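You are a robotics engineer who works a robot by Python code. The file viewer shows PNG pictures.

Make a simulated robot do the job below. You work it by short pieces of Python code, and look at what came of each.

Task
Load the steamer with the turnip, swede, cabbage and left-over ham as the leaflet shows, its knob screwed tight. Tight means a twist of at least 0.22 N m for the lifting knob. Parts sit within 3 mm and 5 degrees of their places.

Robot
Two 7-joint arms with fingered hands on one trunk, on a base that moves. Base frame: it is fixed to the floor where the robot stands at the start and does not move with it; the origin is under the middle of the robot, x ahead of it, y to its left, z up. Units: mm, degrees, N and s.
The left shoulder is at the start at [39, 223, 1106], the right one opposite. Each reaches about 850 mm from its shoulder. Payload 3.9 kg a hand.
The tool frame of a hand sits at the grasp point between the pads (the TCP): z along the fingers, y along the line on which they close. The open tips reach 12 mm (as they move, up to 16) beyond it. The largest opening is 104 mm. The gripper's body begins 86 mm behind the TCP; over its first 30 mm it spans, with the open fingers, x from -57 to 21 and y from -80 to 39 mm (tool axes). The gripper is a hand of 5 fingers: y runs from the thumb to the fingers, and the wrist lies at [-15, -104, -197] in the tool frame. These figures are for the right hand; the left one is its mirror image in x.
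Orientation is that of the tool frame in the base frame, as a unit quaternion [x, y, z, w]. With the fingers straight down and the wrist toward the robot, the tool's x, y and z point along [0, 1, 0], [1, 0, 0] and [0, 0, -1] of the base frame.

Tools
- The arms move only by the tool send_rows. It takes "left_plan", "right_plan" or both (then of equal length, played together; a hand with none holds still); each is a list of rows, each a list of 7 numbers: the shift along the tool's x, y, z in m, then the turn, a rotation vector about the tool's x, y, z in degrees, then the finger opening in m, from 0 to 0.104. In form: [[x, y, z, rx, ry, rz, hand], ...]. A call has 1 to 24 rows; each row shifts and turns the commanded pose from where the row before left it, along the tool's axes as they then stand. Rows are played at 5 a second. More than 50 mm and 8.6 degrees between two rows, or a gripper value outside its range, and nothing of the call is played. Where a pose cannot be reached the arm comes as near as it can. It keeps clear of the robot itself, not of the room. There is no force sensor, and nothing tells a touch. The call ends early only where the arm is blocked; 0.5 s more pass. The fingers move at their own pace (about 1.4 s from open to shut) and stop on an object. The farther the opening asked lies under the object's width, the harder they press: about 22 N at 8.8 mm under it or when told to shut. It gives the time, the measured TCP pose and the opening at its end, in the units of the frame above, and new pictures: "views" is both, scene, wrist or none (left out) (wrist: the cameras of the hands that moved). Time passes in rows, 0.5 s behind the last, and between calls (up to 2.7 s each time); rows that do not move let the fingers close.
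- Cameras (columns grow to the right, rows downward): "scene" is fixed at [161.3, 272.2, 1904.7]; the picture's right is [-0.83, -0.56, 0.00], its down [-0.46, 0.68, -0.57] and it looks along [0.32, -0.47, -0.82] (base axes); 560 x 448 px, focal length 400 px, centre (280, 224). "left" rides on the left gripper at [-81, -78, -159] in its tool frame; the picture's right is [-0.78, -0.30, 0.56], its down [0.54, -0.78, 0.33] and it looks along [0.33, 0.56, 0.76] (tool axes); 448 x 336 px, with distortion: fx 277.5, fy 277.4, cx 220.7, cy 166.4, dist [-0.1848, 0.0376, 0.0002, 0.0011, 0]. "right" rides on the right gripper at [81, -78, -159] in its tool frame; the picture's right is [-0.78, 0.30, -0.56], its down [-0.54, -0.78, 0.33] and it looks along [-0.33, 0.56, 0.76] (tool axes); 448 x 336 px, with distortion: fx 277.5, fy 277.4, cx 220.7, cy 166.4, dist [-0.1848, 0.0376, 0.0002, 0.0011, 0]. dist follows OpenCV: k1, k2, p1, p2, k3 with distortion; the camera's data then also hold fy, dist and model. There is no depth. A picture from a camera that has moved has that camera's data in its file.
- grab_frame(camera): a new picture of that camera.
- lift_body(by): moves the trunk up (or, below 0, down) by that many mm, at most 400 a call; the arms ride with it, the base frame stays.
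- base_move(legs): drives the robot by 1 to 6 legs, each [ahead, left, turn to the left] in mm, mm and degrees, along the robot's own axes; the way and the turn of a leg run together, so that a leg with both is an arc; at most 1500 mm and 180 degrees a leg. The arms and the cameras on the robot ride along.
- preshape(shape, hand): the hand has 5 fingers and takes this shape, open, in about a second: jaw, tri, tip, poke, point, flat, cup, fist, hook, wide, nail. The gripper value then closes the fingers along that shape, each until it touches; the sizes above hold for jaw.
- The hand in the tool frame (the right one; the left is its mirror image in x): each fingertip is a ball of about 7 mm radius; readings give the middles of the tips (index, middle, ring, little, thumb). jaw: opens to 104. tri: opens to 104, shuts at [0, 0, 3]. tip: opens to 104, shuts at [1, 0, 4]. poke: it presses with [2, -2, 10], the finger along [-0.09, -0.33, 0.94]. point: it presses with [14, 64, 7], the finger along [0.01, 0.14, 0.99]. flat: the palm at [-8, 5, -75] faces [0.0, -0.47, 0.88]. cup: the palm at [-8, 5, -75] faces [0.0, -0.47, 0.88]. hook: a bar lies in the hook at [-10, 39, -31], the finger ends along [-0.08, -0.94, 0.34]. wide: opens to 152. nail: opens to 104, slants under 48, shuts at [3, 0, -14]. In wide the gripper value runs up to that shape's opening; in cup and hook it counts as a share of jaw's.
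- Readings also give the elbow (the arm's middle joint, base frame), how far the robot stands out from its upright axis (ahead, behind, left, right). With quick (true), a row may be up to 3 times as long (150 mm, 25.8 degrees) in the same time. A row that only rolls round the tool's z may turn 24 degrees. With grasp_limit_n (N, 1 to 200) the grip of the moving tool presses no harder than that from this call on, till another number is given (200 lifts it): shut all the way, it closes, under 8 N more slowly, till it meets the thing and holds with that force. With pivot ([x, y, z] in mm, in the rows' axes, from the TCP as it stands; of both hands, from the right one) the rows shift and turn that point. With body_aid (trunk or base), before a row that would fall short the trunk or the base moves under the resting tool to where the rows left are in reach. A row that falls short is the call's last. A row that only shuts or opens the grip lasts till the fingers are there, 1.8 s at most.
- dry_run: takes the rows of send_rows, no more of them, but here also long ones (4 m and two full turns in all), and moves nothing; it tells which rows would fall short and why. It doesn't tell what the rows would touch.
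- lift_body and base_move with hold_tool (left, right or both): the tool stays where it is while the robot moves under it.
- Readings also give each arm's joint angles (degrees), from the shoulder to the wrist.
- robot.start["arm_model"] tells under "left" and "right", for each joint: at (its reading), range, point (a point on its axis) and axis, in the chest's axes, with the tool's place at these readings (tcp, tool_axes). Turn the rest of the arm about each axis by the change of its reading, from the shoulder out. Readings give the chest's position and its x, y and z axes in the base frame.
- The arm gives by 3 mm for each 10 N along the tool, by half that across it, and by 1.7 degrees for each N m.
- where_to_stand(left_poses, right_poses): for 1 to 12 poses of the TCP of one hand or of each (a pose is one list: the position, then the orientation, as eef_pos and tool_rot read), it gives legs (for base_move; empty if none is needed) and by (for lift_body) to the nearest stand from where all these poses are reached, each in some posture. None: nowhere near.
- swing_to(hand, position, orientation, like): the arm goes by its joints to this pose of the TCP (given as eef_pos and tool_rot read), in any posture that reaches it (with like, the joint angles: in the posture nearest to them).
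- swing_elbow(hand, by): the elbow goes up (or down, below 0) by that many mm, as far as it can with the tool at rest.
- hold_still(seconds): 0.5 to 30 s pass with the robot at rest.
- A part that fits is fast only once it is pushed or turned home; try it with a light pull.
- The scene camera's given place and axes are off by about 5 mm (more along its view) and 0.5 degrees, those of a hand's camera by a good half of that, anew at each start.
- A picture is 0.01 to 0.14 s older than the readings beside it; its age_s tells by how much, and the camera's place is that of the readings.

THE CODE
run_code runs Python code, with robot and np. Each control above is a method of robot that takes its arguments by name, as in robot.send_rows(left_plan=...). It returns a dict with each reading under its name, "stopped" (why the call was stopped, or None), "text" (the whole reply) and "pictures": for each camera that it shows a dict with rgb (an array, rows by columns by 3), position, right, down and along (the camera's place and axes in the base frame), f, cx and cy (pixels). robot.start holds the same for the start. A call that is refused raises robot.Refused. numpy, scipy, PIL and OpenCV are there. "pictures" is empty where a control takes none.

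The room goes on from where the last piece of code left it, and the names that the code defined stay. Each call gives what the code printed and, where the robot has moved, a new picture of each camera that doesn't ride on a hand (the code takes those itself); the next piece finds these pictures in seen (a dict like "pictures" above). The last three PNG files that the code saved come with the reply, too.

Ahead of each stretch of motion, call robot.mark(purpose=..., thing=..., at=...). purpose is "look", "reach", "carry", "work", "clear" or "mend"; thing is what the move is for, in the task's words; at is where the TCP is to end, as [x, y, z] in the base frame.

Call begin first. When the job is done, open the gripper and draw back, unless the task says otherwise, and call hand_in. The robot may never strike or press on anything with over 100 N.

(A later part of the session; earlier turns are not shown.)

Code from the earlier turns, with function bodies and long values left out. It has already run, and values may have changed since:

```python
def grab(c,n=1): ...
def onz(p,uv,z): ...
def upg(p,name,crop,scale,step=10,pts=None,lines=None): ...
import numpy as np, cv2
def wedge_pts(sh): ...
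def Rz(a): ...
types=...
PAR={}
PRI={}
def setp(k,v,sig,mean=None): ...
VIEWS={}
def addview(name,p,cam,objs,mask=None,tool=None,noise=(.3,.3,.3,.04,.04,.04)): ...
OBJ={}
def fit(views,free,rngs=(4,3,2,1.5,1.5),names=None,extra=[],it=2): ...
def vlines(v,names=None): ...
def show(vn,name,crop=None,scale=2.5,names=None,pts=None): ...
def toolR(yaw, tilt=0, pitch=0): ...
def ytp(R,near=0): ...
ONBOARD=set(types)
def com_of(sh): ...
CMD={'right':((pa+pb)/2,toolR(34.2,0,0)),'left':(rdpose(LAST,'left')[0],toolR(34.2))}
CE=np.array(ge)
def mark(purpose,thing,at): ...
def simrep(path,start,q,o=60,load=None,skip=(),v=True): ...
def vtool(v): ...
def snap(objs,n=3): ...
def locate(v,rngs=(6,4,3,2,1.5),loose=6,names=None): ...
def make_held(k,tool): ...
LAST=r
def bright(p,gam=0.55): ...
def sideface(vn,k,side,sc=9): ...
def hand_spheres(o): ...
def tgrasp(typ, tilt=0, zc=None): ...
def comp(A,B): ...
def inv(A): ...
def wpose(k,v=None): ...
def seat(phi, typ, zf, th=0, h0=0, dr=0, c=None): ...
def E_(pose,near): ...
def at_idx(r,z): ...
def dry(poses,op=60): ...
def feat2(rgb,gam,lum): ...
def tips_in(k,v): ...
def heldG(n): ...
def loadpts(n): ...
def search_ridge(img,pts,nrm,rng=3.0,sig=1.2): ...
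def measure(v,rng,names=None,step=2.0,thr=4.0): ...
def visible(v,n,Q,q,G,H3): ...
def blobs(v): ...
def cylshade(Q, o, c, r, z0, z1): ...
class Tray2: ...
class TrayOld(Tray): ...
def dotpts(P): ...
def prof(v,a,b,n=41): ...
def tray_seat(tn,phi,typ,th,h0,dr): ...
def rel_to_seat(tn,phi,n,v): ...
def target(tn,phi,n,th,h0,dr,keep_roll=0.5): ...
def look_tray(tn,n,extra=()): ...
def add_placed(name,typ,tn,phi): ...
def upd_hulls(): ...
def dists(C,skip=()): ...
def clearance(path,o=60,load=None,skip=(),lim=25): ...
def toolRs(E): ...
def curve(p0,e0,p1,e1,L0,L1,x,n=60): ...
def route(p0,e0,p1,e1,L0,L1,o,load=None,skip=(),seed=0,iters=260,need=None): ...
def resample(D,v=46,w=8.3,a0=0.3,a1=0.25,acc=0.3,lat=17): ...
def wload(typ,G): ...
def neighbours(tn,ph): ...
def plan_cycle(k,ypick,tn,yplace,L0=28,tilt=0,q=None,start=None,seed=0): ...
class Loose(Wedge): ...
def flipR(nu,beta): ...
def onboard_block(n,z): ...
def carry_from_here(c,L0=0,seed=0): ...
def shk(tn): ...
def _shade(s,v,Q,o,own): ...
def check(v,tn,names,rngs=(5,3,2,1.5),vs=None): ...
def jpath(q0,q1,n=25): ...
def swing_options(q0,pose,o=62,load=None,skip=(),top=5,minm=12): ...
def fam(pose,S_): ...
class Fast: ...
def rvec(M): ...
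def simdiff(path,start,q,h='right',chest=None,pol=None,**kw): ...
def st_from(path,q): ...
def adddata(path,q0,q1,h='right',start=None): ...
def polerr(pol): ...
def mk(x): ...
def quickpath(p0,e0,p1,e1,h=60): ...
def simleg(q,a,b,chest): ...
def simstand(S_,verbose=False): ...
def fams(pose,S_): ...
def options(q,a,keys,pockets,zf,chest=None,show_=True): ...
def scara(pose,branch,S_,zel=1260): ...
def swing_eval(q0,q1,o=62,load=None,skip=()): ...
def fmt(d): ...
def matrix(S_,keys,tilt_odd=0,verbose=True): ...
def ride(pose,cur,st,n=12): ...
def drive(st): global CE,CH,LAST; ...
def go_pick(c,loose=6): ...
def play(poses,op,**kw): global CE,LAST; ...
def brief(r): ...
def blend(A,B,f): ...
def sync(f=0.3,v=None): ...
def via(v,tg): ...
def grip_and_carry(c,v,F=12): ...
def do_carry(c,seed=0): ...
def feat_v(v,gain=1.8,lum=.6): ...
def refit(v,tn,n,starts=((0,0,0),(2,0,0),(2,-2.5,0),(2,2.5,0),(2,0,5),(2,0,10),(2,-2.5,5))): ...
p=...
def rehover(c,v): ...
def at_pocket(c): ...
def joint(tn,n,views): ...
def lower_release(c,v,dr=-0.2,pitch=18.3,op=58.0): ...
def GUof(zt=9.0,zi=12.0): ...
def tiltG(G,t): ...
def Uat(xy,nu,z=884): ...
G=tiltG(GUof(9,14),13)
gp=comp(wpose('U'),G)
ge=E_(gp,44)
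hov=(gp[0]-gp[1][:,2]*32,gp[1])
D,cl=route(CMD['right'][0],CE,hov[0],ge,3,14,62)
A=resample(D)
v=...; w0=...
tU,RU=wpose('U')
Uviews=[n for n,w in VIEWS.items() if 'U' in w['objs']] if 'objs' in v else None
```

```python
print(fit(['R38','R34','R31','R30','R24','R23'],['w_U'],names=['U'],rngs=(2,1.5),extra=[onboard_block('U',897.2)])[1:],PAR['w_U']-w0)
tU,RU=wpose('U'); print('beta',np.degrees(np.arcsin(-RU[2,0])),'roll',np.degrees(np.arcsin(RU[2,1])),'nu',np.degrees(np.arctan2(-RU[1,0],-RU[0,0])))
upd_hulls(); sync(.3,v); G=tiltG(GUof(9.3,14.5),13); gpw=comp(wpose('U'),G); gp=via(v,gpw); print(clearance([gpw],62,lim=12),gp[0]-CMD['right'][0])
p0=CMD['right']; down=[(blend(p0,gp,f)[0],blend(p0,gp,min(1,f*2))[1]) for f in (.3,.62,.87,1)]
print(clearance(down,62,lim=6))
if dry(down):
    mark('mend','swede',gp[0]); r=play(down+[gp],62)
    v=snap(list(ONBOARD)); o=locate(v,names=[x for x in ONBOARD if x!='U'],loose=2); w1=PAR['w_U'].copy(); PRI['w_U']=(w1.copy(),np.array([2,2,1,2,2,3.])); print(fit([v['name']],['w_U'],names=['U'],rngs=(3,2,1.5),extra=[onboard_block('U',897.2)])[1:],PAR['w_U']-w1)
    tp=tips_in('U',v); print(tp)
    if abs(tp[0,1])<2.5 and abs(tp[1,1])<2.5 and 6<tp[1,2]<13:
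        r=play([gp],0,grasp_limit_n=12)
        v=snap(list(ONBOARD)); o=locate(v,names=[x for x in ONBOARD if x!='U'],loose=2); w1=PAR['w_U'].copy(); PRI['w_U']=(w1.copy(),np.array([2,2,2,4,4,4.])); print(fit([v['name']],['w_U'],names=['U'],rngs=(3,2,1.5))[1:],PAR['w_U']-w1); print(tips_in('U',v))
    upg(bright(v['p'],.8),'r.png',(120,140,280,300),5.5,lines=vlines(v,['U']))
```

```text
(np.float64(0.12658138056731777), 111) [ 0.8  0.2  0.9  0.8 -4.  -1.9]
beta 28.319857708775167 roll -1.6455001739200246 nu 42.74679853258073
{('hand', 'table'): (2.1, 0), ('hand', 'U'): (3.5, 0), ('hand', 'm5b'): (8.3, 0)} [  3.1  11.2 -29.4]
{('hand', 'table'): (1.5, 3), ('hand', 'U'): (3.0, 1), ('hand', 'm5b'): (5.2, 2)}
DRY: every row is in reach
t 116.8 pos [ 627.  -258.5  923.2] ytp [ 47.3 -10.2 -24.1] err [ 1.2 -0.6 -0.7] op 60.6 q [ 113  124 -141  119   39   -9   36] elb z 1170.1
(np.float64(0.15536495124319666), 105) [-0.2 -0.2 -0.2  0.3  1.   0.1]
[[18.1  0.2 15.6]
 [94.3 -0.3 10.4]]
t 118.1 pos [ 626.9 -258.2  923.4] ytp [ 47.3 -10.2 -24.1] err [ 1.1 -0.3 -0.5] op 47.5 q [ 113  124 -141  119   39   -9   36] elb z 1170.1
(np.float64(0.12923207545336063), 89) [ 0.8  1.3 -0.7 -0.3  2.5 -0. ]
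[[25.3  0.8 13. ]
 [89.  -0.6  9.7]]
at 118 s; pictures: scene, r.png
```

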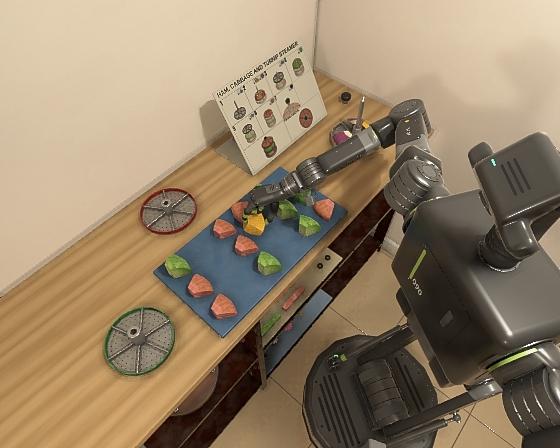

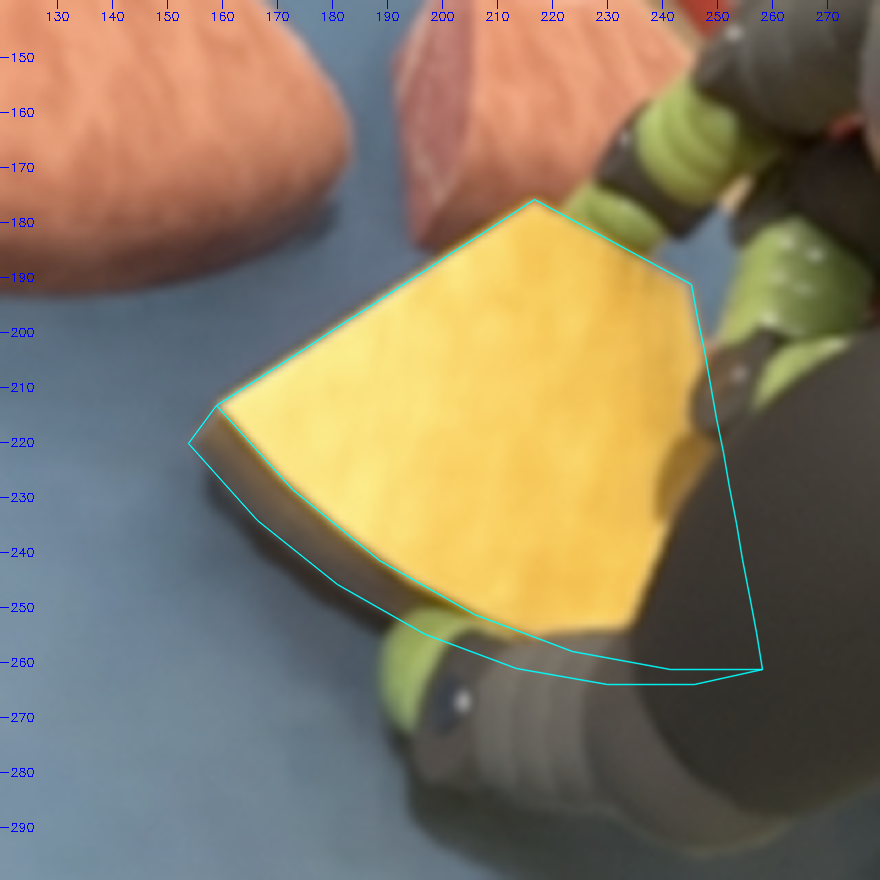

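```python
HU=make_held('U',vtool(v)); PRI['w_'+HU]=(np.zeros(6),np.array([.6,.8,.5,3,2,1.5])); ONBOARD.discard('U'); upd_hulls(); sync(.3,v)
print([onz(p,q,897).round() for q in ((280,167.3),(347.3,211.8))])
def Urest(xy,nu,beta=27.5,z=884.3):
    R_=flipR(nu,beta); W=(wedge_pts(PAR['sh_swe'])-[52,0,0])@R_.T; c_=R_@(com_of(PAR['sh_swe'])[0]-[52,0,0]); return np.r_[np.array(xy)-c_[:2],z-W[:,2].min()],R_
t_,R_=Urest((610,-575),35); print(t_,R_, t_+R_@[29.5-52,0,39.5], wpose('U')[1])
ws=Urest((610,-575),35,z=884.3+8); pl=comp(ws,heldG(HU)); pe=E_(pl,40); print(pl[0],pe)
D,cl=route(CMD['right'][0],CE,pl[0],pe,45,25,50,loadpts(HU)); Bp=resample(D); print(len(Bp),cl); print(simdiff(Bp,CMD['right'],LAST['right_joint angles']).round()); dry(Bp)
for p_,R_ in Bp: print(p_.round(),ytp(R_,0).round())
```

```text
[array([ 689., -507.,  897.]), array([ 408., -469.,  897.])]
[ 607.1 -577.   920.6] [[-0.7 -0.6  0.4]
 [-0.5  0.8  0.3]
 [-0.5  0.  -0.9]] [ 638.4 -555.1  896. ] [[-0.7 -0.7  0.3]
 [-0.6  0.7  0.3]
 [-0.4  0.  -0.9]]
[ 607.8 -577.4  919.6] [ 40.7  -9.7 -26.3]
14 {}
[[ 109.  123. -136.  121.   42.  -10.   36.]
 [ 104.  123. -129.  123.   45.  -11.   36.]
 [  99.  123. -124.  124.   49.  -10.   35.]
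 [  86.  123. -115.  124.   55.   -4.   33.]
 [  67.  125. -105.  121.   59.    9.   33.]
 [  54.  128. -103.  118.   59.   22.   37.]
 [  47.  130. -105.  113.   57.   33.   39.]
 [  44.  129. -110.  107.   57.   42.   40.]
 [  43.  127. -116.  101.   58.   51.   40.]
 [  43.  124. -123.   95.   60.   59.   39.]
 [  43.  121. -129.   90.   63.   65.   38.]
 [  44.  118. -134.   86.   65.   68.   36.]
 [  44.  114. -137.   85.   69.   71.   35.]
 [  43.  111. -139.   83.   72.   73.   33.]]
DRY: every row is in reach
[ 626. -258.  941.] [ 47. -10. -24.]
[ 626. -258.  965.] [ 47. -10. -24.]
[ 626. -263.  980.] [ 47. -10. -24.]
[ 628. -286.  992.] [ 47. -10. -24.]
[ 632. -325. 1002.] [ 46. -10. -24.]
[ 635. -370. 1008.] [ 45. -10. -25.]
[ 635. -416. 1008.] [ 44. -10. -25.]
[ 631. -462. 1002.] [ 43. -10. -25.]
[ 624. -505.  990.] [ 42. -10. -26.]
[ 617. -540.  975.] [ 42. -10. -26.]
[ 611. -564.  961.] [ 41. -10. -26.]
[ 608. -577.  948.] [ 41. -10. -26.]
[ 608. -577.  932.] [ 41. -10. -26.]
[ 608. -577.  920.] [ 41. -10. -26.]
at 118 s; pictures: scene
```

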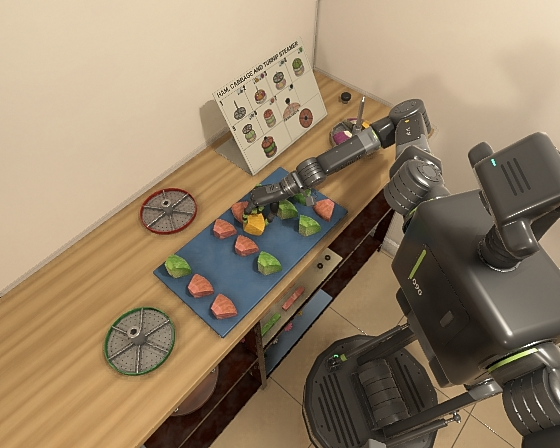

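```python
simrep(Bp,CMD['right'],LAST['right_joint angles'],50)
mark('mend','swede',pl[0]); play(Bp,0)
v=snap(list(ONBOARD)+[HU]); o=locate(v,names=list(ONBOARD),loose=3); print(o[1:],PAR['v_'+v['name']]); print(fit([v['name']],['w_'+HU],names=[HU],rngs=(4,3,2,1.5))[1:],PAR['w_'+HU]); print(tips_in(HU,v))
tU,RU=wpose(HU,v); print('beta',np.degrees(np.arcsin(-RU[2,0])),'roll',np.degrees(np.arcsin(RU[2,1])),'low',OBJ[HU].pts(PAR,v)[:,2].min())
show(v['name'],'r.png',None,2.4)
```

```text
rows 14 err 0.0 margin 8 (J3,row 13) end 8 maxdq 19 q [  43.  111. -139.   83.   72.   73.   33.] elbow [ 434. -603. 1317.] arm {'stem': (35, 12)} {('hand', 'table'): (11.5, 13)}
t 121.7 pos [ 609.1 -577.2  919.9] ytp [ 40.8  -9.8 -26.3] err [1.3 0.2 0.3] op 46.9 q [  68  126 -139   83   46   56   44] elb z 1303.0
(np.float64(0.2113190033887449), 498) [-1.9 -2.   1.4  0.   0.   0.1]
(np.float64(0.08397579767450047), 64) [ 0.4 -0.1  0.2  0.2  1.1 -0.6]
[[25.2  0.5 12.2]
 [89.  -0.2 10.2]]
beta 26.392967794287607 roll -0.29275245409308104 low 892.2265987307941
at 122 s; pictures: scene, r.png
```

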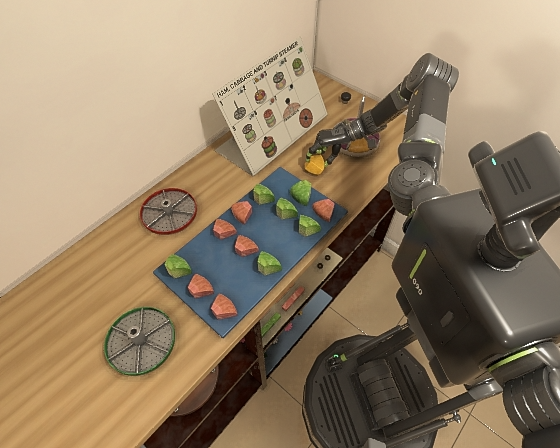

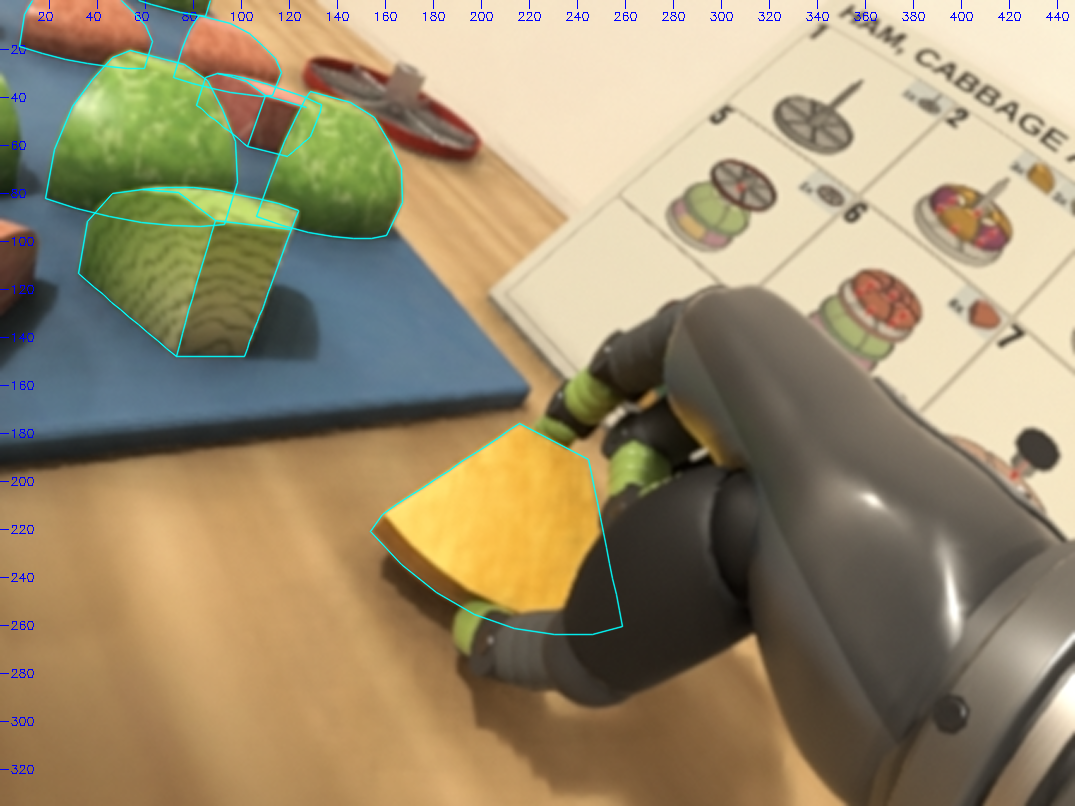

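```python
sync(.3,v); p0,Rg=CMD['right']; low=OBJ[HU].pts(PAR,v)[:,2].min(); dz=low-884.4-0.5
tU,RU=wpose(HU,v); nu=np.degrees(np.arctan2(-RU[1,0],-RU[0,0])); com=tU+RU@(com_of(PAR['sh_swe'])[0]-[52,0,0])-[0,0,dz]
OBJ['U2']=Loose('U2','swe',RU); types['U2']='swe'; setp('w_U2',np.r_[com,0,0,0],[3,3,1,4,4,5]); ONBOARD.add('U2'); upd_hulls()
Ew=tU+RU@[29.5-52,0,39.5]-[0,0,dz]; d_=Rz(nu)[:,0]; print(nu,Ew)
s1=(p0-[0,0,dz],Rg); Rp=toolR(nu,0,14); FT=np.array([-2.5,59,3.5])
endp=(np.r_[Ew[:2],884.4+62]+d_*16-Rp@FT,Rp)
mid=(s1[0]-Rg[:,2]*22,Rg)
up_=[(s1[0]-Rg[:,2]*8,Rg),mid]+[(blend(mid,endp,f)[0],blend(mid,endp,g_)[1]) for f,g_ in ((.3,.18),(.55,.37),(.75,.56),(.88,.74),(.96,.9),(1,1))]
ops=[62,62,70,82,94,104,104,104]
for q_,o_ in zip(up_,ops): print(q_[0],ytp(q_[1],40),clearance([q_],o_,lim=20))
path=[(p0-[0,0,dz*.7],Rg),s1,s1,s1]+up_
print(simdiff(path,CMD['right'],LAST['right_joint angles'])[[3,-1]].round())
if dry(path):
    mark('mend','swede',endp[0]); play(path,[0,0,0,62]+ops)
    r=robot.preshape(shape='jaw',hand='right'); LAST=r; print(r['right_fingertips'])
    v=snap(list(ONBOARD)); show(v['name'],'r.png',None,2.4)
```

```text
35.471466166945596 [ 639.4 -552.2  895.7]
[ 606.2 -580.6  919.4] [ 40.7  -9.7 -26.3] {('hand', 'table'): (8.7, 0), ('hand', 'U2'): (2.1, 0)}
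[ 602.9 -586.2  931.7] [ 40.7  -9.7 -26.3] {('hand', 'U2'): (3.7, 0)}
[ 603.5 -582.4  941.4] [ 39.3  -8.3 -18.9] {('hand', 'U2'): (12.1, 0)}
[ 604.1 -579.3  949.5] [ 38.   -6.6 -11.2] {}
[ 604.5 -576.7  956. ] [36.9 -4.7 -3.5] {}
[ 604.8 -575.1  960.2] [36.1 -2.8  3.7] {}
[ 605.  -574.1  962.8] [35.7 -1.1 10. ] {}
[ 605.  -573.6  964.1] [35.5 -0.  14. ] {}
[[  72.  126. -141.   82.   44.   55.   45.]
 [   9.  129.  -93.  101.   37.   27.   69.]]
DRY: every row is in reach
t 125.4 pos [ 603.1 -574.3  963.4] ytp [35.6  0.1 13.9] err [-1.9 -0.7 -0.7] op 101.4 q [ 11 130 -94 102  36  26  70] elb z 1439.0
[[5.9, 58.3, 3.7], [-10.8, 52.4, 5.0], [-26.8, 52.1, 1.6], [-43.8, 49.9, -15.3], [0.3, -58.9, 1.9]]
at 126 s; pictures: scene, r.png
```

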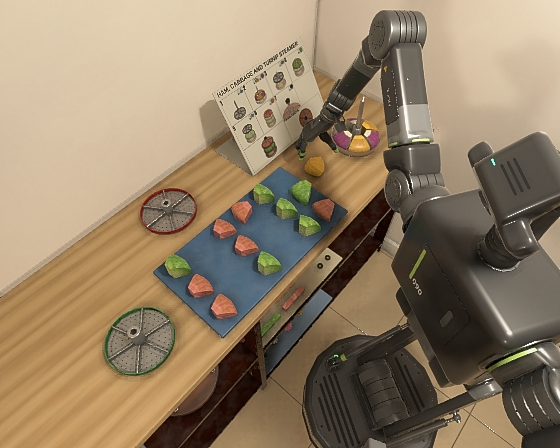

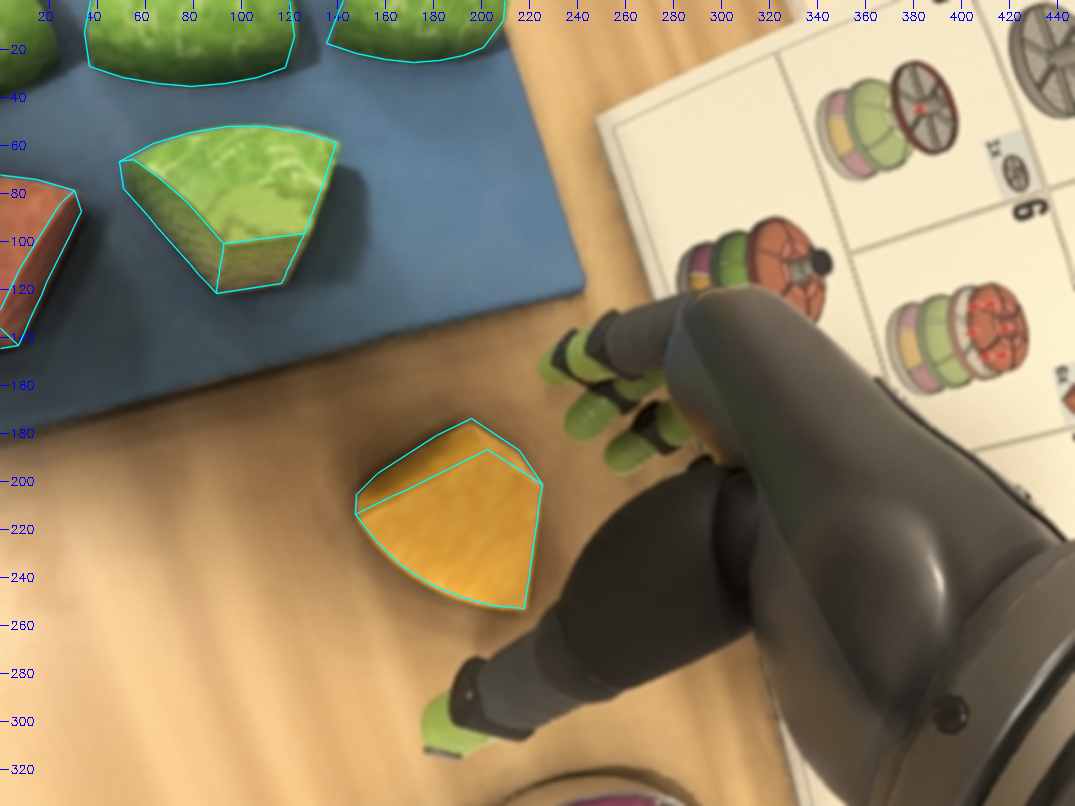

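```python
v=snap(list(ONBOARD),4); o=locate(v,names=[x for x in ONBOARD if x!='U2'],loose=3); print(o[1:],PAR['v_'+v['name']])
w1=PAR['w_U2'].copy(); print(fit([v['name']],['w_U2'],names=['U2'],rngs=(3,2,1.5),extra=[onboard_block('U2',884.4)])[1:],PAR['w_U2']-w1)
tU,RU=wpose('U2'); nu=np.degrees(np.arctan2(-RU[1,0],-RU[0,0])); b0=np.degrees(np.arcsin(-RU[2,0])); Ew=tU+RU@[29.5-52,0,39.5]; print('beta',b0,'roll',np.degrees(np.arcsin(RU[2,1])),'nu',nu,Ew)
PR=np.array([(29.5,0),(83.1,0),(83.1,18.6),(74.3,29.4),(61.8,34.9),(47.6,39.5),(29.5,39.5)])
def w2(Q,b): b=np.radians(b); Q=np.atleast_2d(Q); return np.stack([Q[:,0]*np.cos(b)-Q[:,1]*np.sin(b),-Q[:,0]*np.sin(b)-Q[:,1]*np.cos(b)],1)   # (forward, up)
bs=np.arange(b0,136,.25); off=np.zeros(2); ball=[]; Es=[]
Q0=w2(PR,b0); off=np.array([-Q0[-1,0],-Q0[:,1].min()]); prev=Q0
for b in bs:
    Q=w2(PR,b); i=Q[:,1].argmin(); off=np.array([off[0]+prev[i,0]-Q[i,0],-Q[i,1]]); prev=Q
    gam=np.radians(np.interp(b,[b0,47],[90-34-b0,0])); rc=np.interp(b,[47,70,90,125],[0,4.5,7,9.5])
    ball.append(w2([29.5+rc-7*np.sin(gam),39.5+7*np.cos(gam)],b)[0]+off); Es.append(Q[-1]+off)
ball=np.array(ball); Es=np.array(Es); heel=(Q[1]+off)[0]
for i in range(0,len(bs),30): print(round(bs[i]),Es[i],ball[i])
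print('heel',heel)
```

```text
(np.float64(0.2200738077437854), 379) [-2.1  1.2  0.7  0.3  0.   0.2]
(np.float64(0.16357588220819363), 149) [-1.9 -0.  -1.  -0.3  1.3  0.6]
beta 25.1258153689745 roll 0.20157255146436207 nu 35.81946752707099 [ 637.1 -552.   893.9]
25 [-0.   9.9] [-5.8  6. ]
33 [ 1.7 15.6] [-3.9 11.4]
40 [ 4.1 21.1] [-1.3 16.6]
48 [ 7.2 26.3] [ 2.1 21.5]
55 [11. 32.] [ 6.2 26.7]
63 [15.6 38. ] [10.8 32.1]
70 [20.9 43.3] [15.9 36.7]
78 [26.9 47.9] [21.2 41. ]
85 [33.4 51.6] [27.  44.7]
93 [40.4 55.4] [33.1 48.5]
100 [47.9 59.7] [39.7 53.3]
108 [56. 63.] [46.8 57.3]
115 [64.4 65.3] [54.3 60.3]
123 [73.  66.4] [62.1 62.4]
130 [81.7 66.4] [70.2 63.7]
heel 77.380581013862
at 126 s; pictures: none, as the robot has not moved
```

```python
sync(.3,v); d_=Rz(nu)[:,0]; Rp=toolR(nu,0,14); FT=np.array([-2.5,49.5,4.0]); E0=np.r_[Ew[:2],884.4]
def fp(s_,z_): return via(v,(E0-d_*s_+[0,0,z_]-Rp@FT,Rp))
pts=[(-16,46),(-15,26),(-13,12),(-10.5,7.4),(-7,7.1),(-4,8),(-1.5,13)]+[tuple(ball[np.searchsorted(bs,b)]-[0,np.interp(b,[45,90],[2,1])]) for b in (48,59,71,83,95,106,116,125,133)]
path=[fp(*q_) for q_ in pts]; print(np.array(pts).round(1).tolist()); print(path[0][0]-CMD['right'][0])
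print(simdiff(path,CMD['right'],LAST['right_joint angles'])[[3,-1]].round(),clearance(path,85,skip=['U2'],lim=20))
if dry(path):
    mark('mend','swede',path[-1][0]); r=play(path,[95,88]+[85]*(len(path)-2)); print(r['right_fingertips'])
    v=snap(list(ONBOARD-{'U2'})); show(v['name'],'r.png',None,2.4)
```

```text
[[-16.0, 46.0], [-15.0, 26.0], [-13.0, 12.0], [-10.5, 7.4], [-7.0, 7.1], [-4.0, 8.0], [-1.5, 13.0], [2.4, 19.8], [8.5, 28.0], [16.5, 35.9], [25.4, 42.6], [35.2, 49.2], [45.3, 55.6], [55.3, 59.6], [64.7, 61.8], [73.6, 63.0]]
[  8.7   3.5 -16.3]
[[  11.  120.  -95.   98.   43.   23.   63.]
 [   6.  130. -107.  104.   55.   37.   47.]] {('hand', 'table'): (2.0, 4)}
DRY: every row is in reach
t 130.0 pos [ 540.9 -620.1  966.8] ytp [35.8  0.  14.4] err [0.4 2.2 1.3] op 85.2 q [  20  133 -109  105   36   30   60] elb z 1444.9
[[6.6, 49.8, 3.5], [-11.4, 50.1, 3.9], [-26.7, 50.2, 0.2], [-42.7, 48.8, -14.5], [0.1, -50.2, 2.8]]
at 131 s; pictures: scene, r.png
```

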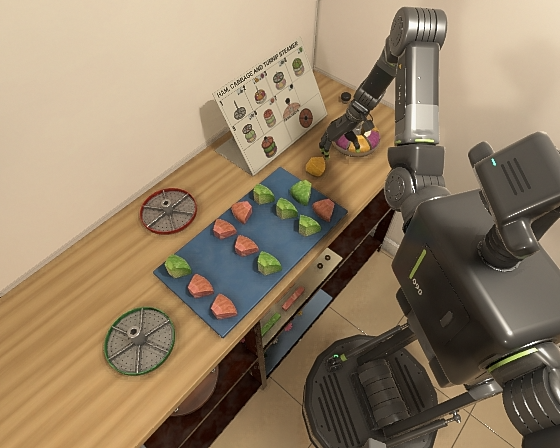

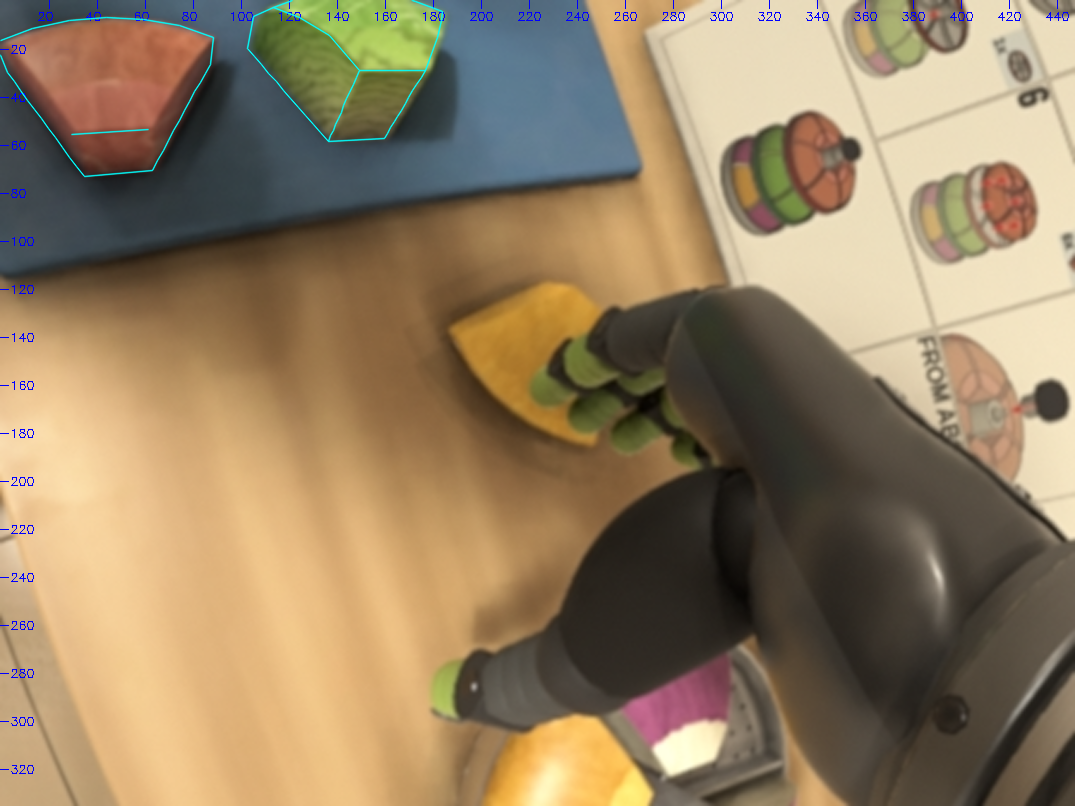

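```python
v=snap(list(ONBOARD),4); o=locate(v,names=[x for x in ONBOARD if x!='U2'],loose=3); print(o[1:],PAR['v_'+v['name']])
cv2.fillPoly(m_:=np.zeros((336,448),np.uint8),[np.array([(217,158),(232,138),(252,124),(300,118),(300,200),(250,192),(232,176)],np.int32)],1); v['mask']=v['mask']|(m_>0)
ps=grab('scene',4); vs=addview('S11',ps,'scene',['U2'])
w1=PAR['w_U2'].copy(); PRI['w_U2']=(w1.copy(),np.array([15,15,1,4,4,15.]))
print(fit([v['name']],['w_U2'],names=['U2'],rngs=(14,10,8,6,4,3,2,1.5),extra=[onboard_block('U2',884.4)])[1:],PAR['w_U2']-w1)
upg(bright(v['p'],.8),'r.png',(150,90,290,210),6,lines=vlines(v,['U2'])); upg(bright(ps,.8),'s.png',(290,135,350,195),12,lines=vlines(vs,['U2']))
```

```text
(np.float64(0.29249724075234035), 267) [ 0.2 -0.6 -2.6  0.1 -0.2 -0.2]
(np.float64(0.11821340334478334), 97) [-1.5 -3.5  0.5  0.2 -1.  -4.2]
at 131 s; pictures: r.png, s.png
```

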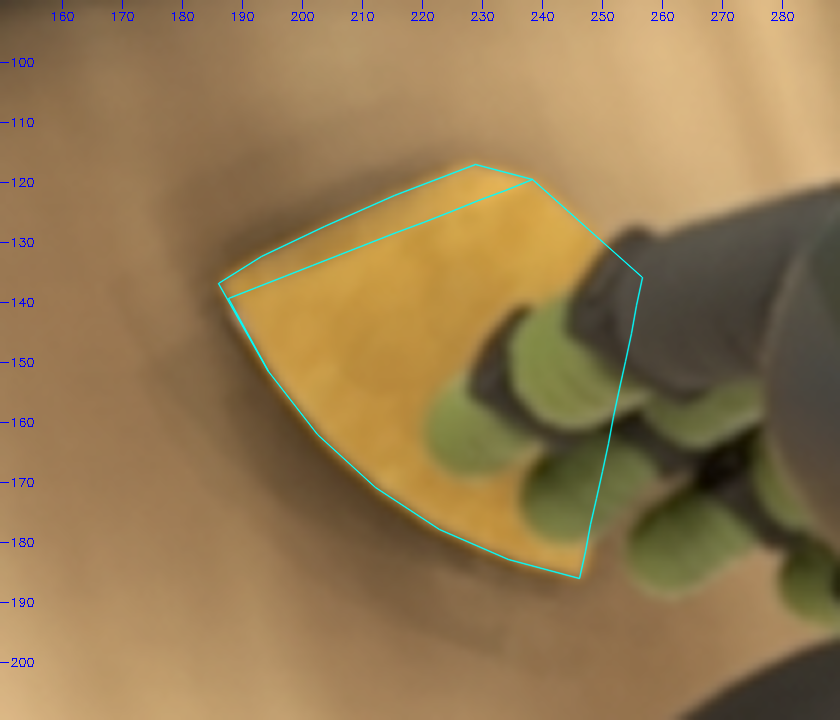

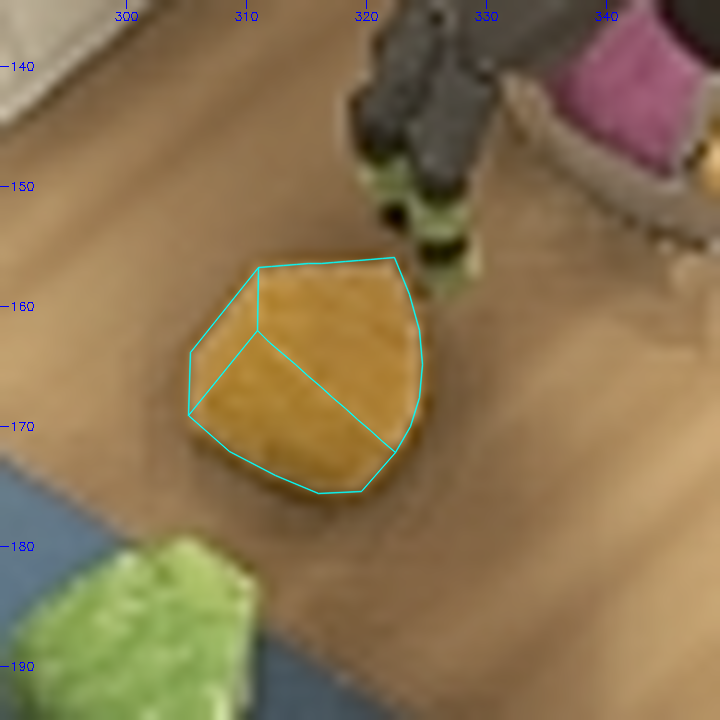

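```python
tU,RU=wpose('U2'); nu=np.degrees(np.arctan2(-RU[1,0],-RU[0,0])); b0=np.degrees(np.arcsin(-RU[2,0])); Ew=tU+RU@[29.5-52,0,39.5]; print('beta',b0,'nu',nu,Ew)
sync(.3,v); upd_hulls(); d_=Rz(nu)[:,0]; Rp=toolR(nu,0,17); FT=np.array([-2.4,50,3.7]); E0=np.r_[Ew[:2],884.4]
vv=v
def fp(s_,z_): 
    w=(E0-d_*s_+[0,0,z_]-Rp@FT,Rp); return blend(w,via(vv,w),.5)
pts=[(58,68),(25,68),(-3,60),(-15,42),(-16,22),(-14,10),(-11,6),(-7,5.6),(-3,5.6),(1.5,6.2),(5,10),(9,16),(14,22),(17,25)]
path=[fp(*q_) for q_ in pts]; path[0]=(path[0][0],blend(CMD['right'],path[0],.5)[1]); print(path[0][0]-CMD['right'][0], via(vv,path[5])[0]-path[5][0])
if dry(path):
    mark('mend','swede',path[-1][0]); r=play(path,85)
    v=snap(list(ONBOARD),4); o=locate(v,names=[x for x in ONBOARD if x!='U2'],loose=3); print(o[1:],PAR['v_'+v['name']]); show(v['name'],'r.png',None,2.4)
    ps=grab('scene',4); upg(bright(ps,.8),'s.png',(290,125,360,195),12)
```

```text
beta 26.05967818134184 nu 31.832768579226222 [ 637.2 -557.5  895. ]
[6.7 9.8 4.2] [ 1.  -2.7 -1.6]
DRY: every row is in reach
t 133.9 pos [ 582.6 -591.6  926.5] ytp [31.8  0.1 17.2] err [ 0.3 -1.2 -0.3] op 85.0 q [ 12 125 -99 102  40  22  67] elb z 1417.0
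(np.float64(0.18923456208714864), 175) [-1.3 -0.7  1.8 -0.3 -0.2 -0.3]
at 134 s; pictures: scene, r.png, s.png
```

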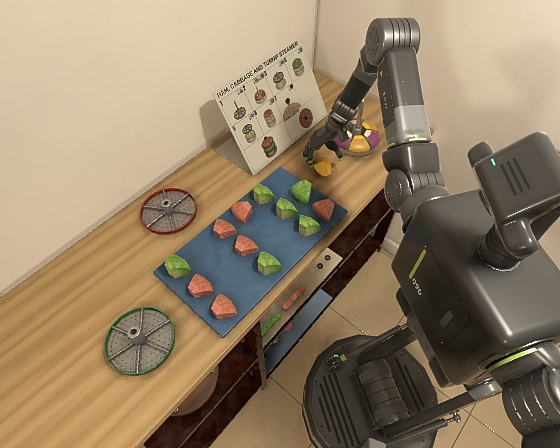

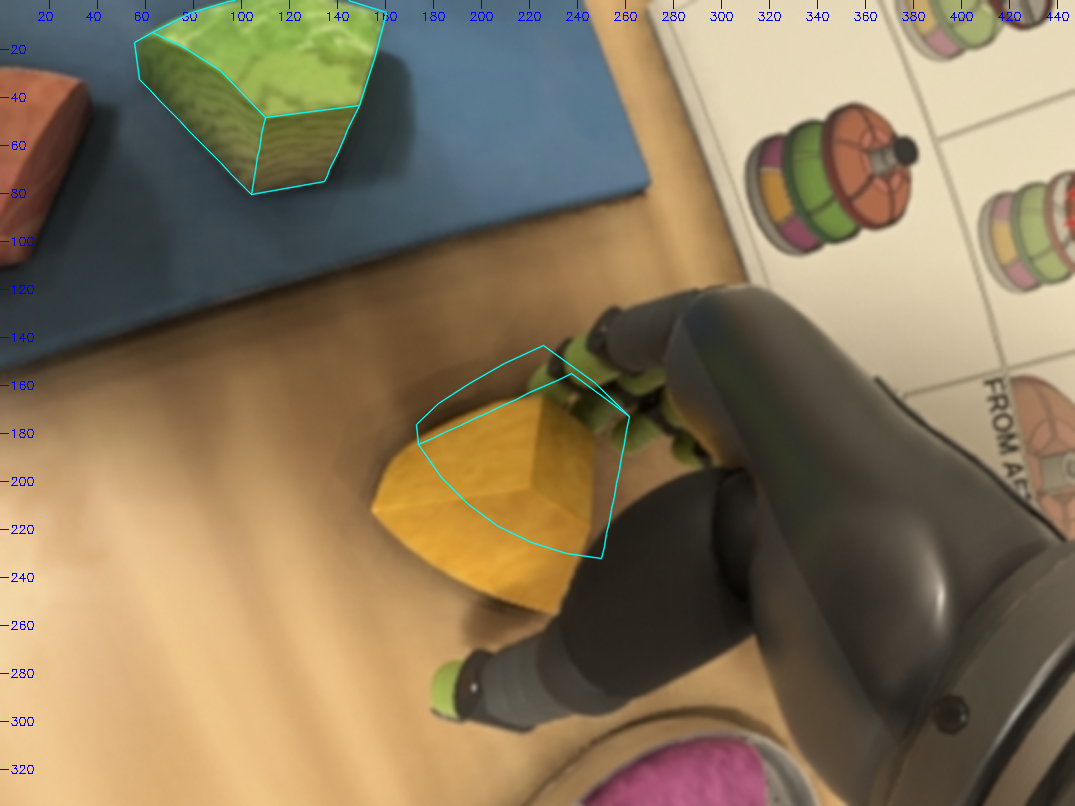

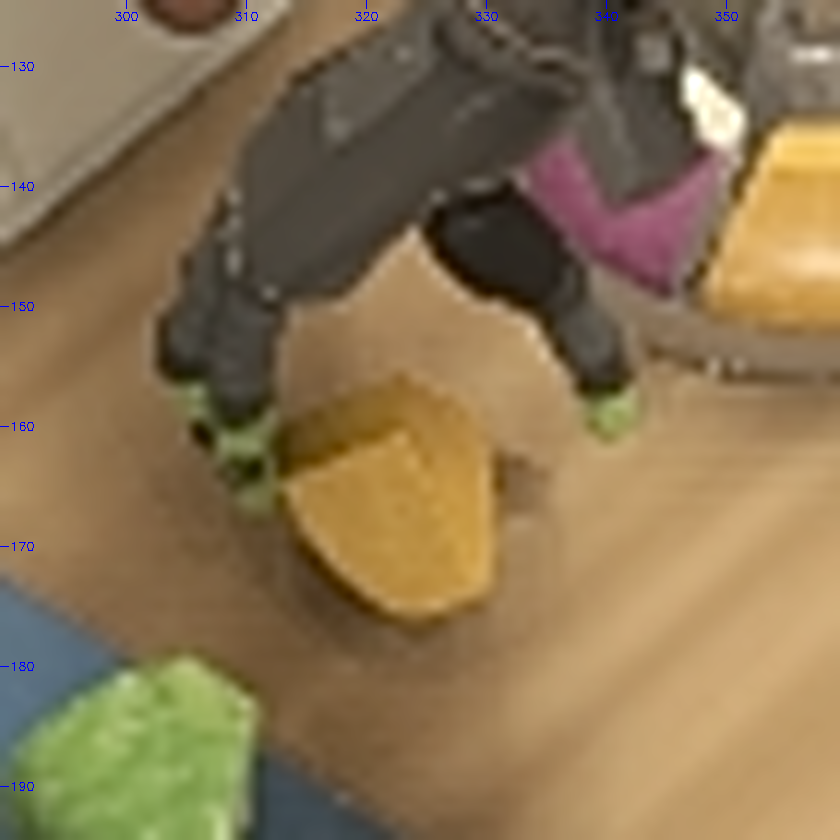

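```python
def setU(name,nu,beta,Ew_,z=884.4):
    R_=flipR(nu,beta); W=(wedge_pts(PAR['sh_swe'])-[52,0,0])@R_.T; t_=np.r_[(Ew_-R_@[29.5-52,0,39.5])[:2],z-W[:,2].min()]
    OBJ[name]=Loose(name,'swe',R_); types[name]='swe'; setp('w_'+name,np.r_[t_+R_@OBJ[name].c,0,0,0],[6,6,3,8,8,8])
vs=addview('S12',ps,'scene',['U2'])
for bb in (48,55,62):
    setU('U2',nu,bb,E0-d_*23)
    o=fit([v['name']],['w_U2'],names=['U2'],rngs=(8,6,4,3,2,1.5),extra=[onboard_block('U2',884.4)])
    tU,RU=wpose('U2'); print(o[1:],'beta',np.degrees(np.arctan2(-RU[2,0],-RU[2,2])),'roll',np.degrees(np.arcsin(RU[2,1])),'nu',np.degrees(np.arctan2(-RU[0,1],RU[1,1]))-180,'E',tU+RU@[29.5-52,0,39.5])
    pt,Rt=vtool(v); print((np.array(v['rd']['right_fingertips'])[:3]@Rt.T+pt-tU)@RU+[52,0,0])
upg(bright(v['p'],.8),'r.png',(140,130,290,270),6,lines=vlines(v,['U2'])); upg(bright(ps,.8),'s.png',(290,135,350,195),12,lines=vlines(vs,['U2']))
```

```text
(np.float64(0.18204422734203907), 134) beta 55.11957675371835 roll 4.106872969398905 nu -148.12310864847868 E [ 617.2 -569.8  916.3]
[[ 34.4   8.4  49.8]
 [ 33.6  -9.6  49.5]
 [ 29.1 -24.6  47.8]]
(np.float64(0.18151414297519905), 134) beta 55.13563721637931 roll 4.099567921022198 nu -148.1239510827107 E [ 617.2 -569.8  916.4]
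[[ 34.4   8.4  49.8]
 [ 33.6  -9.6  49.5]
 [ 29.1 -24.6  47.8]]
(np.float64(0.1717305377224001), 135) beta 55.15034101973294 roll 4.095124595625244 nu -148.12818755492253 E [ 617.2 -569.8  916.4]
[[ 34.4   8.4  49.8]
 [ 33.6  -9.6  49.5]
 [ 29.1 -24.6  47.9]]
at 134 s; pictures: r.png, s.png
```

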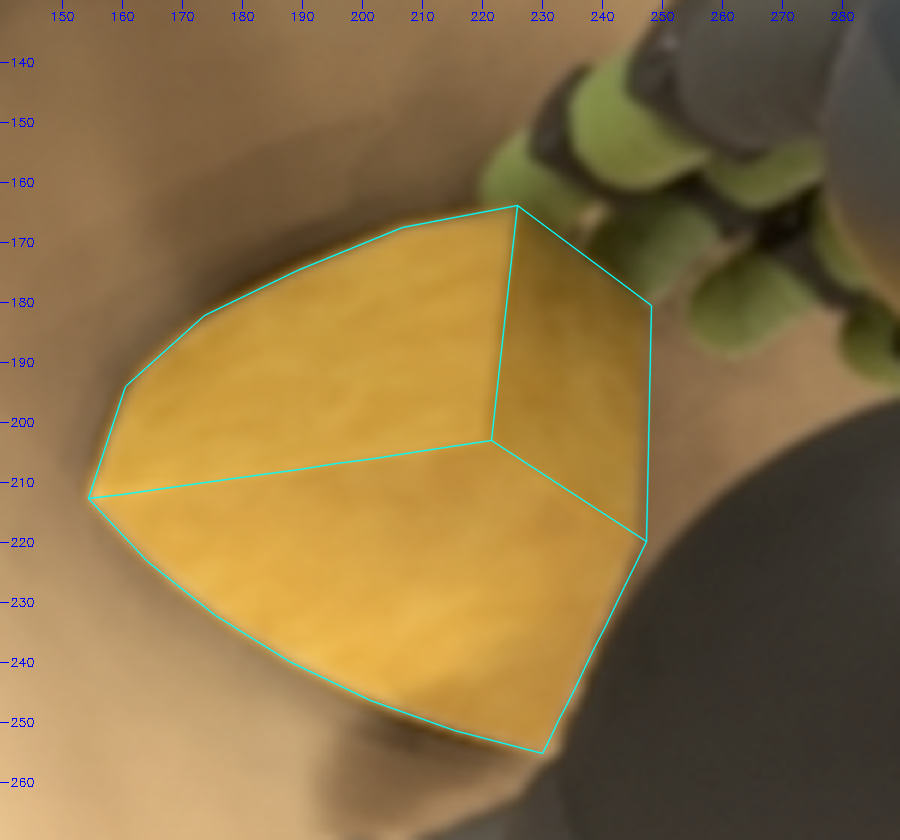

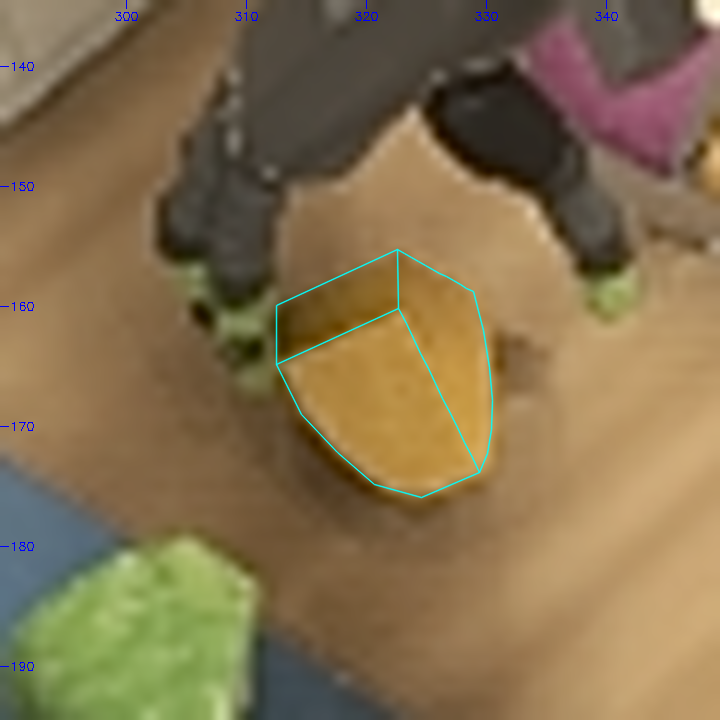

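```python
pts=[tuple(ball[np.searchsorted(bs,b)]+[11.5+(b-55)*.07,-2.5]) for b in (63,74,86,97,107,116,125,132,135)]; pts[-1]=(pts[-1][0]+4,pts[-1][1]); print(np.array(pts).round(1).tolist())
path=[fp(*q_) for q_ in pts]; print(clearance(path,85,skip=['U2'],lim=20))
if dry(path):
    mark('mend','swede',path[-1][0]); r=play(path,85)
    v=snap(list(ONBOARD-{'U2'}),4); show(v['name'],'r.png',None,2.4)
```

```text
[[23.2, 29.9], [31.5, 36.6], [41.4, 42.6], [51.4, 49.0], [61.4, 54.6], [71.1, 58.1], [81.1, 60.3], [89.4, 61.4], [96.9, 61.6]]
{('hand', 'table'): (1.3, 0)}
DRY: every row is in reach
t 136.3 pos [ 533.7 -617.   946.9] ytp [29.6  0.1 18. ] err [-1.  -1.1  2.3] op 85.1 q [  16  131 -107  107   41   24   62] elb z 1438.3
at 136 s; pictures: scene, r.png
```

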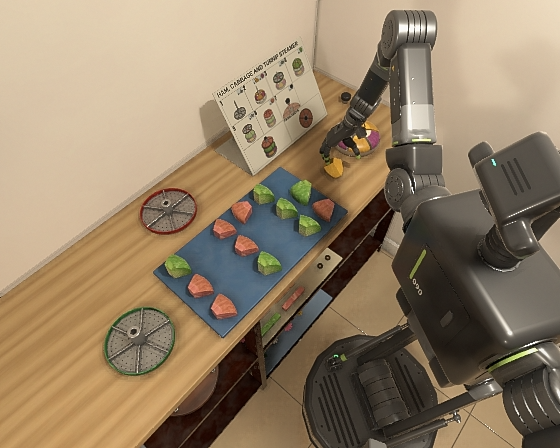

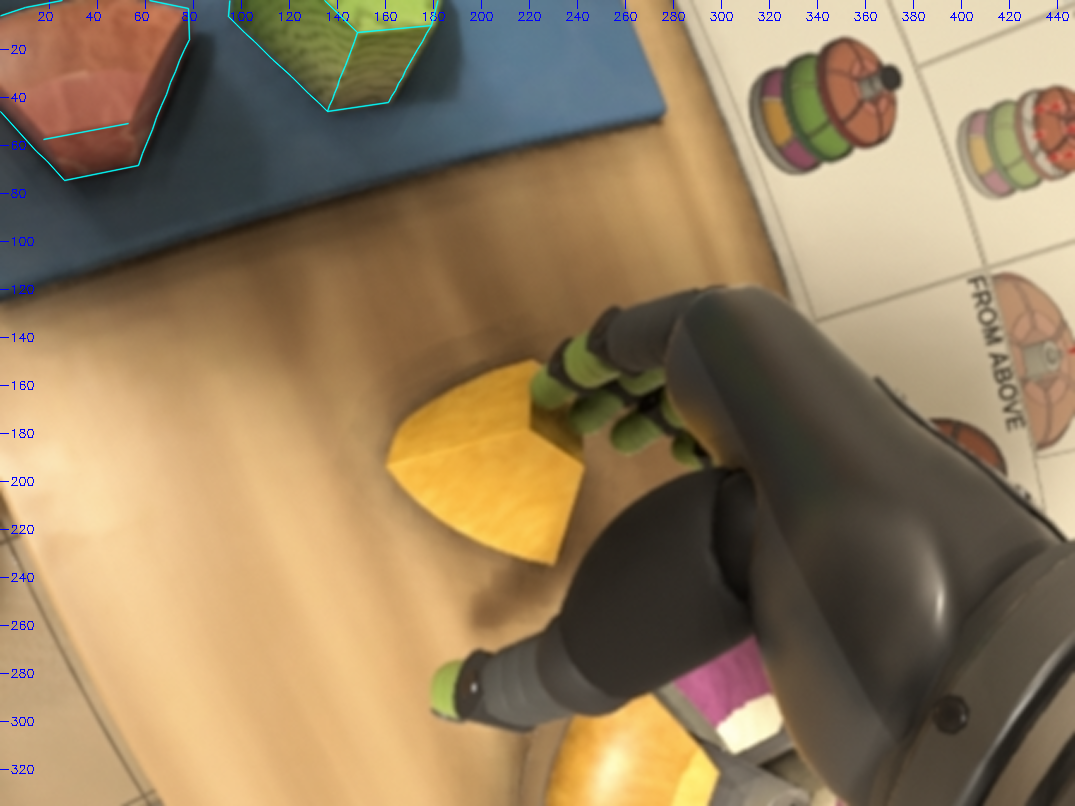

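```python
v=snap(list(ONBOARD),4); o=locate(v,names=[x for x in ONBOARD if x!='U2'],loose=3); print(o[1:],PAR['v_'+v['name']])
m_=np.zeros((336,448),np.uint8); cv2.fillPoly(m_,[np.array([(217,158),(232,138),(252,124),(300,118),(300,200),(250,190),(236,180),(222,172)],np.int32)],1); v['mask']=v['mask']|(m_>0)
ps=grab('scene',4); vs=addview('S13',ps,'scene',['U2'])
for bb,ss_ in ((40,70),(50,75),(55,85)):
    setU('U2',nu,bb,E0-d_*ss_)
    o=fit([v['name']],['w_U2'],names=['U2'],rngs=(14,10,8,6,4,3,2,1.5),extra=[onboard_block('U2',884.4)])
    tU,RU=wpose('U2'); print(o[1:],'beta',np.degrees(np.arctan2(-RU[2,0],-RU[2,2])),'roll',np.degrees(np.arcsin(RU[2,1])),'nu',np.degrees(np.arctan2(-RU[0,1],RU[1,1]))+180,'E',tU+RU@[29.5-52,0,39.5])
    pt,Rt=vtool(v); print((np.array(v['rd']['right_fingertips'])[:3]@Rt.T+pt-tU)@RU+[52,0,0], np.array(v['rd']['right_fingertips'])[0]@Rt.T+pt)
upg(bright(v['p'],.8),'r.png',(140,120,290,260),6,lines=vlines(v,['U2'])); upg(bright(ps,.8),'s.png',(305,135,365,195),12,lines=vlines(vs,['U2']))
```

```text
(np.float64(0.16932293458996997), 190) [-0.5  0.  -0.6  0.1  0.2 -0.5]
(np.float64(0.19549709874161142), 157) beta 47.722202320084314 roll 0.6967424511781201 nu 210.03819190389777 E [ 585.4 -588.2  911. ]
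[[ 25.1   9.6  19. ]
 [ 25.1  -8.4  19.2]
 [ 21.5 -23.7  17.6]] [ 570.2 -586.2  928.1]
(np.float64(0.19380802162020824), 157) beta 47.74628947570505 roll 0.6835797663825898 nu 210.03605890514683 E [ 585.4 -588.2  911. ]
[[ 25.1   9.6  19.1]
 [ 25.1  -8.4  19.3]
 [ 21.5 -23.7  17.6]] [ 570.2 -586.2  928.1]
(np.float64(0.4397892249491483), 82) beta 64.43762901005725 roll -3.419423102891711 nu 206.35752745574206 E [ 566.9 -607.9  923.7]
[[ 19.1  17.7  48.4]
 [ 19.8  -0.2  50.2]
 [ 16.4 -15.5  51.1]] [ 570.2 -586.2  928.1]
at 136 s; pictures: r.png, s.png
```

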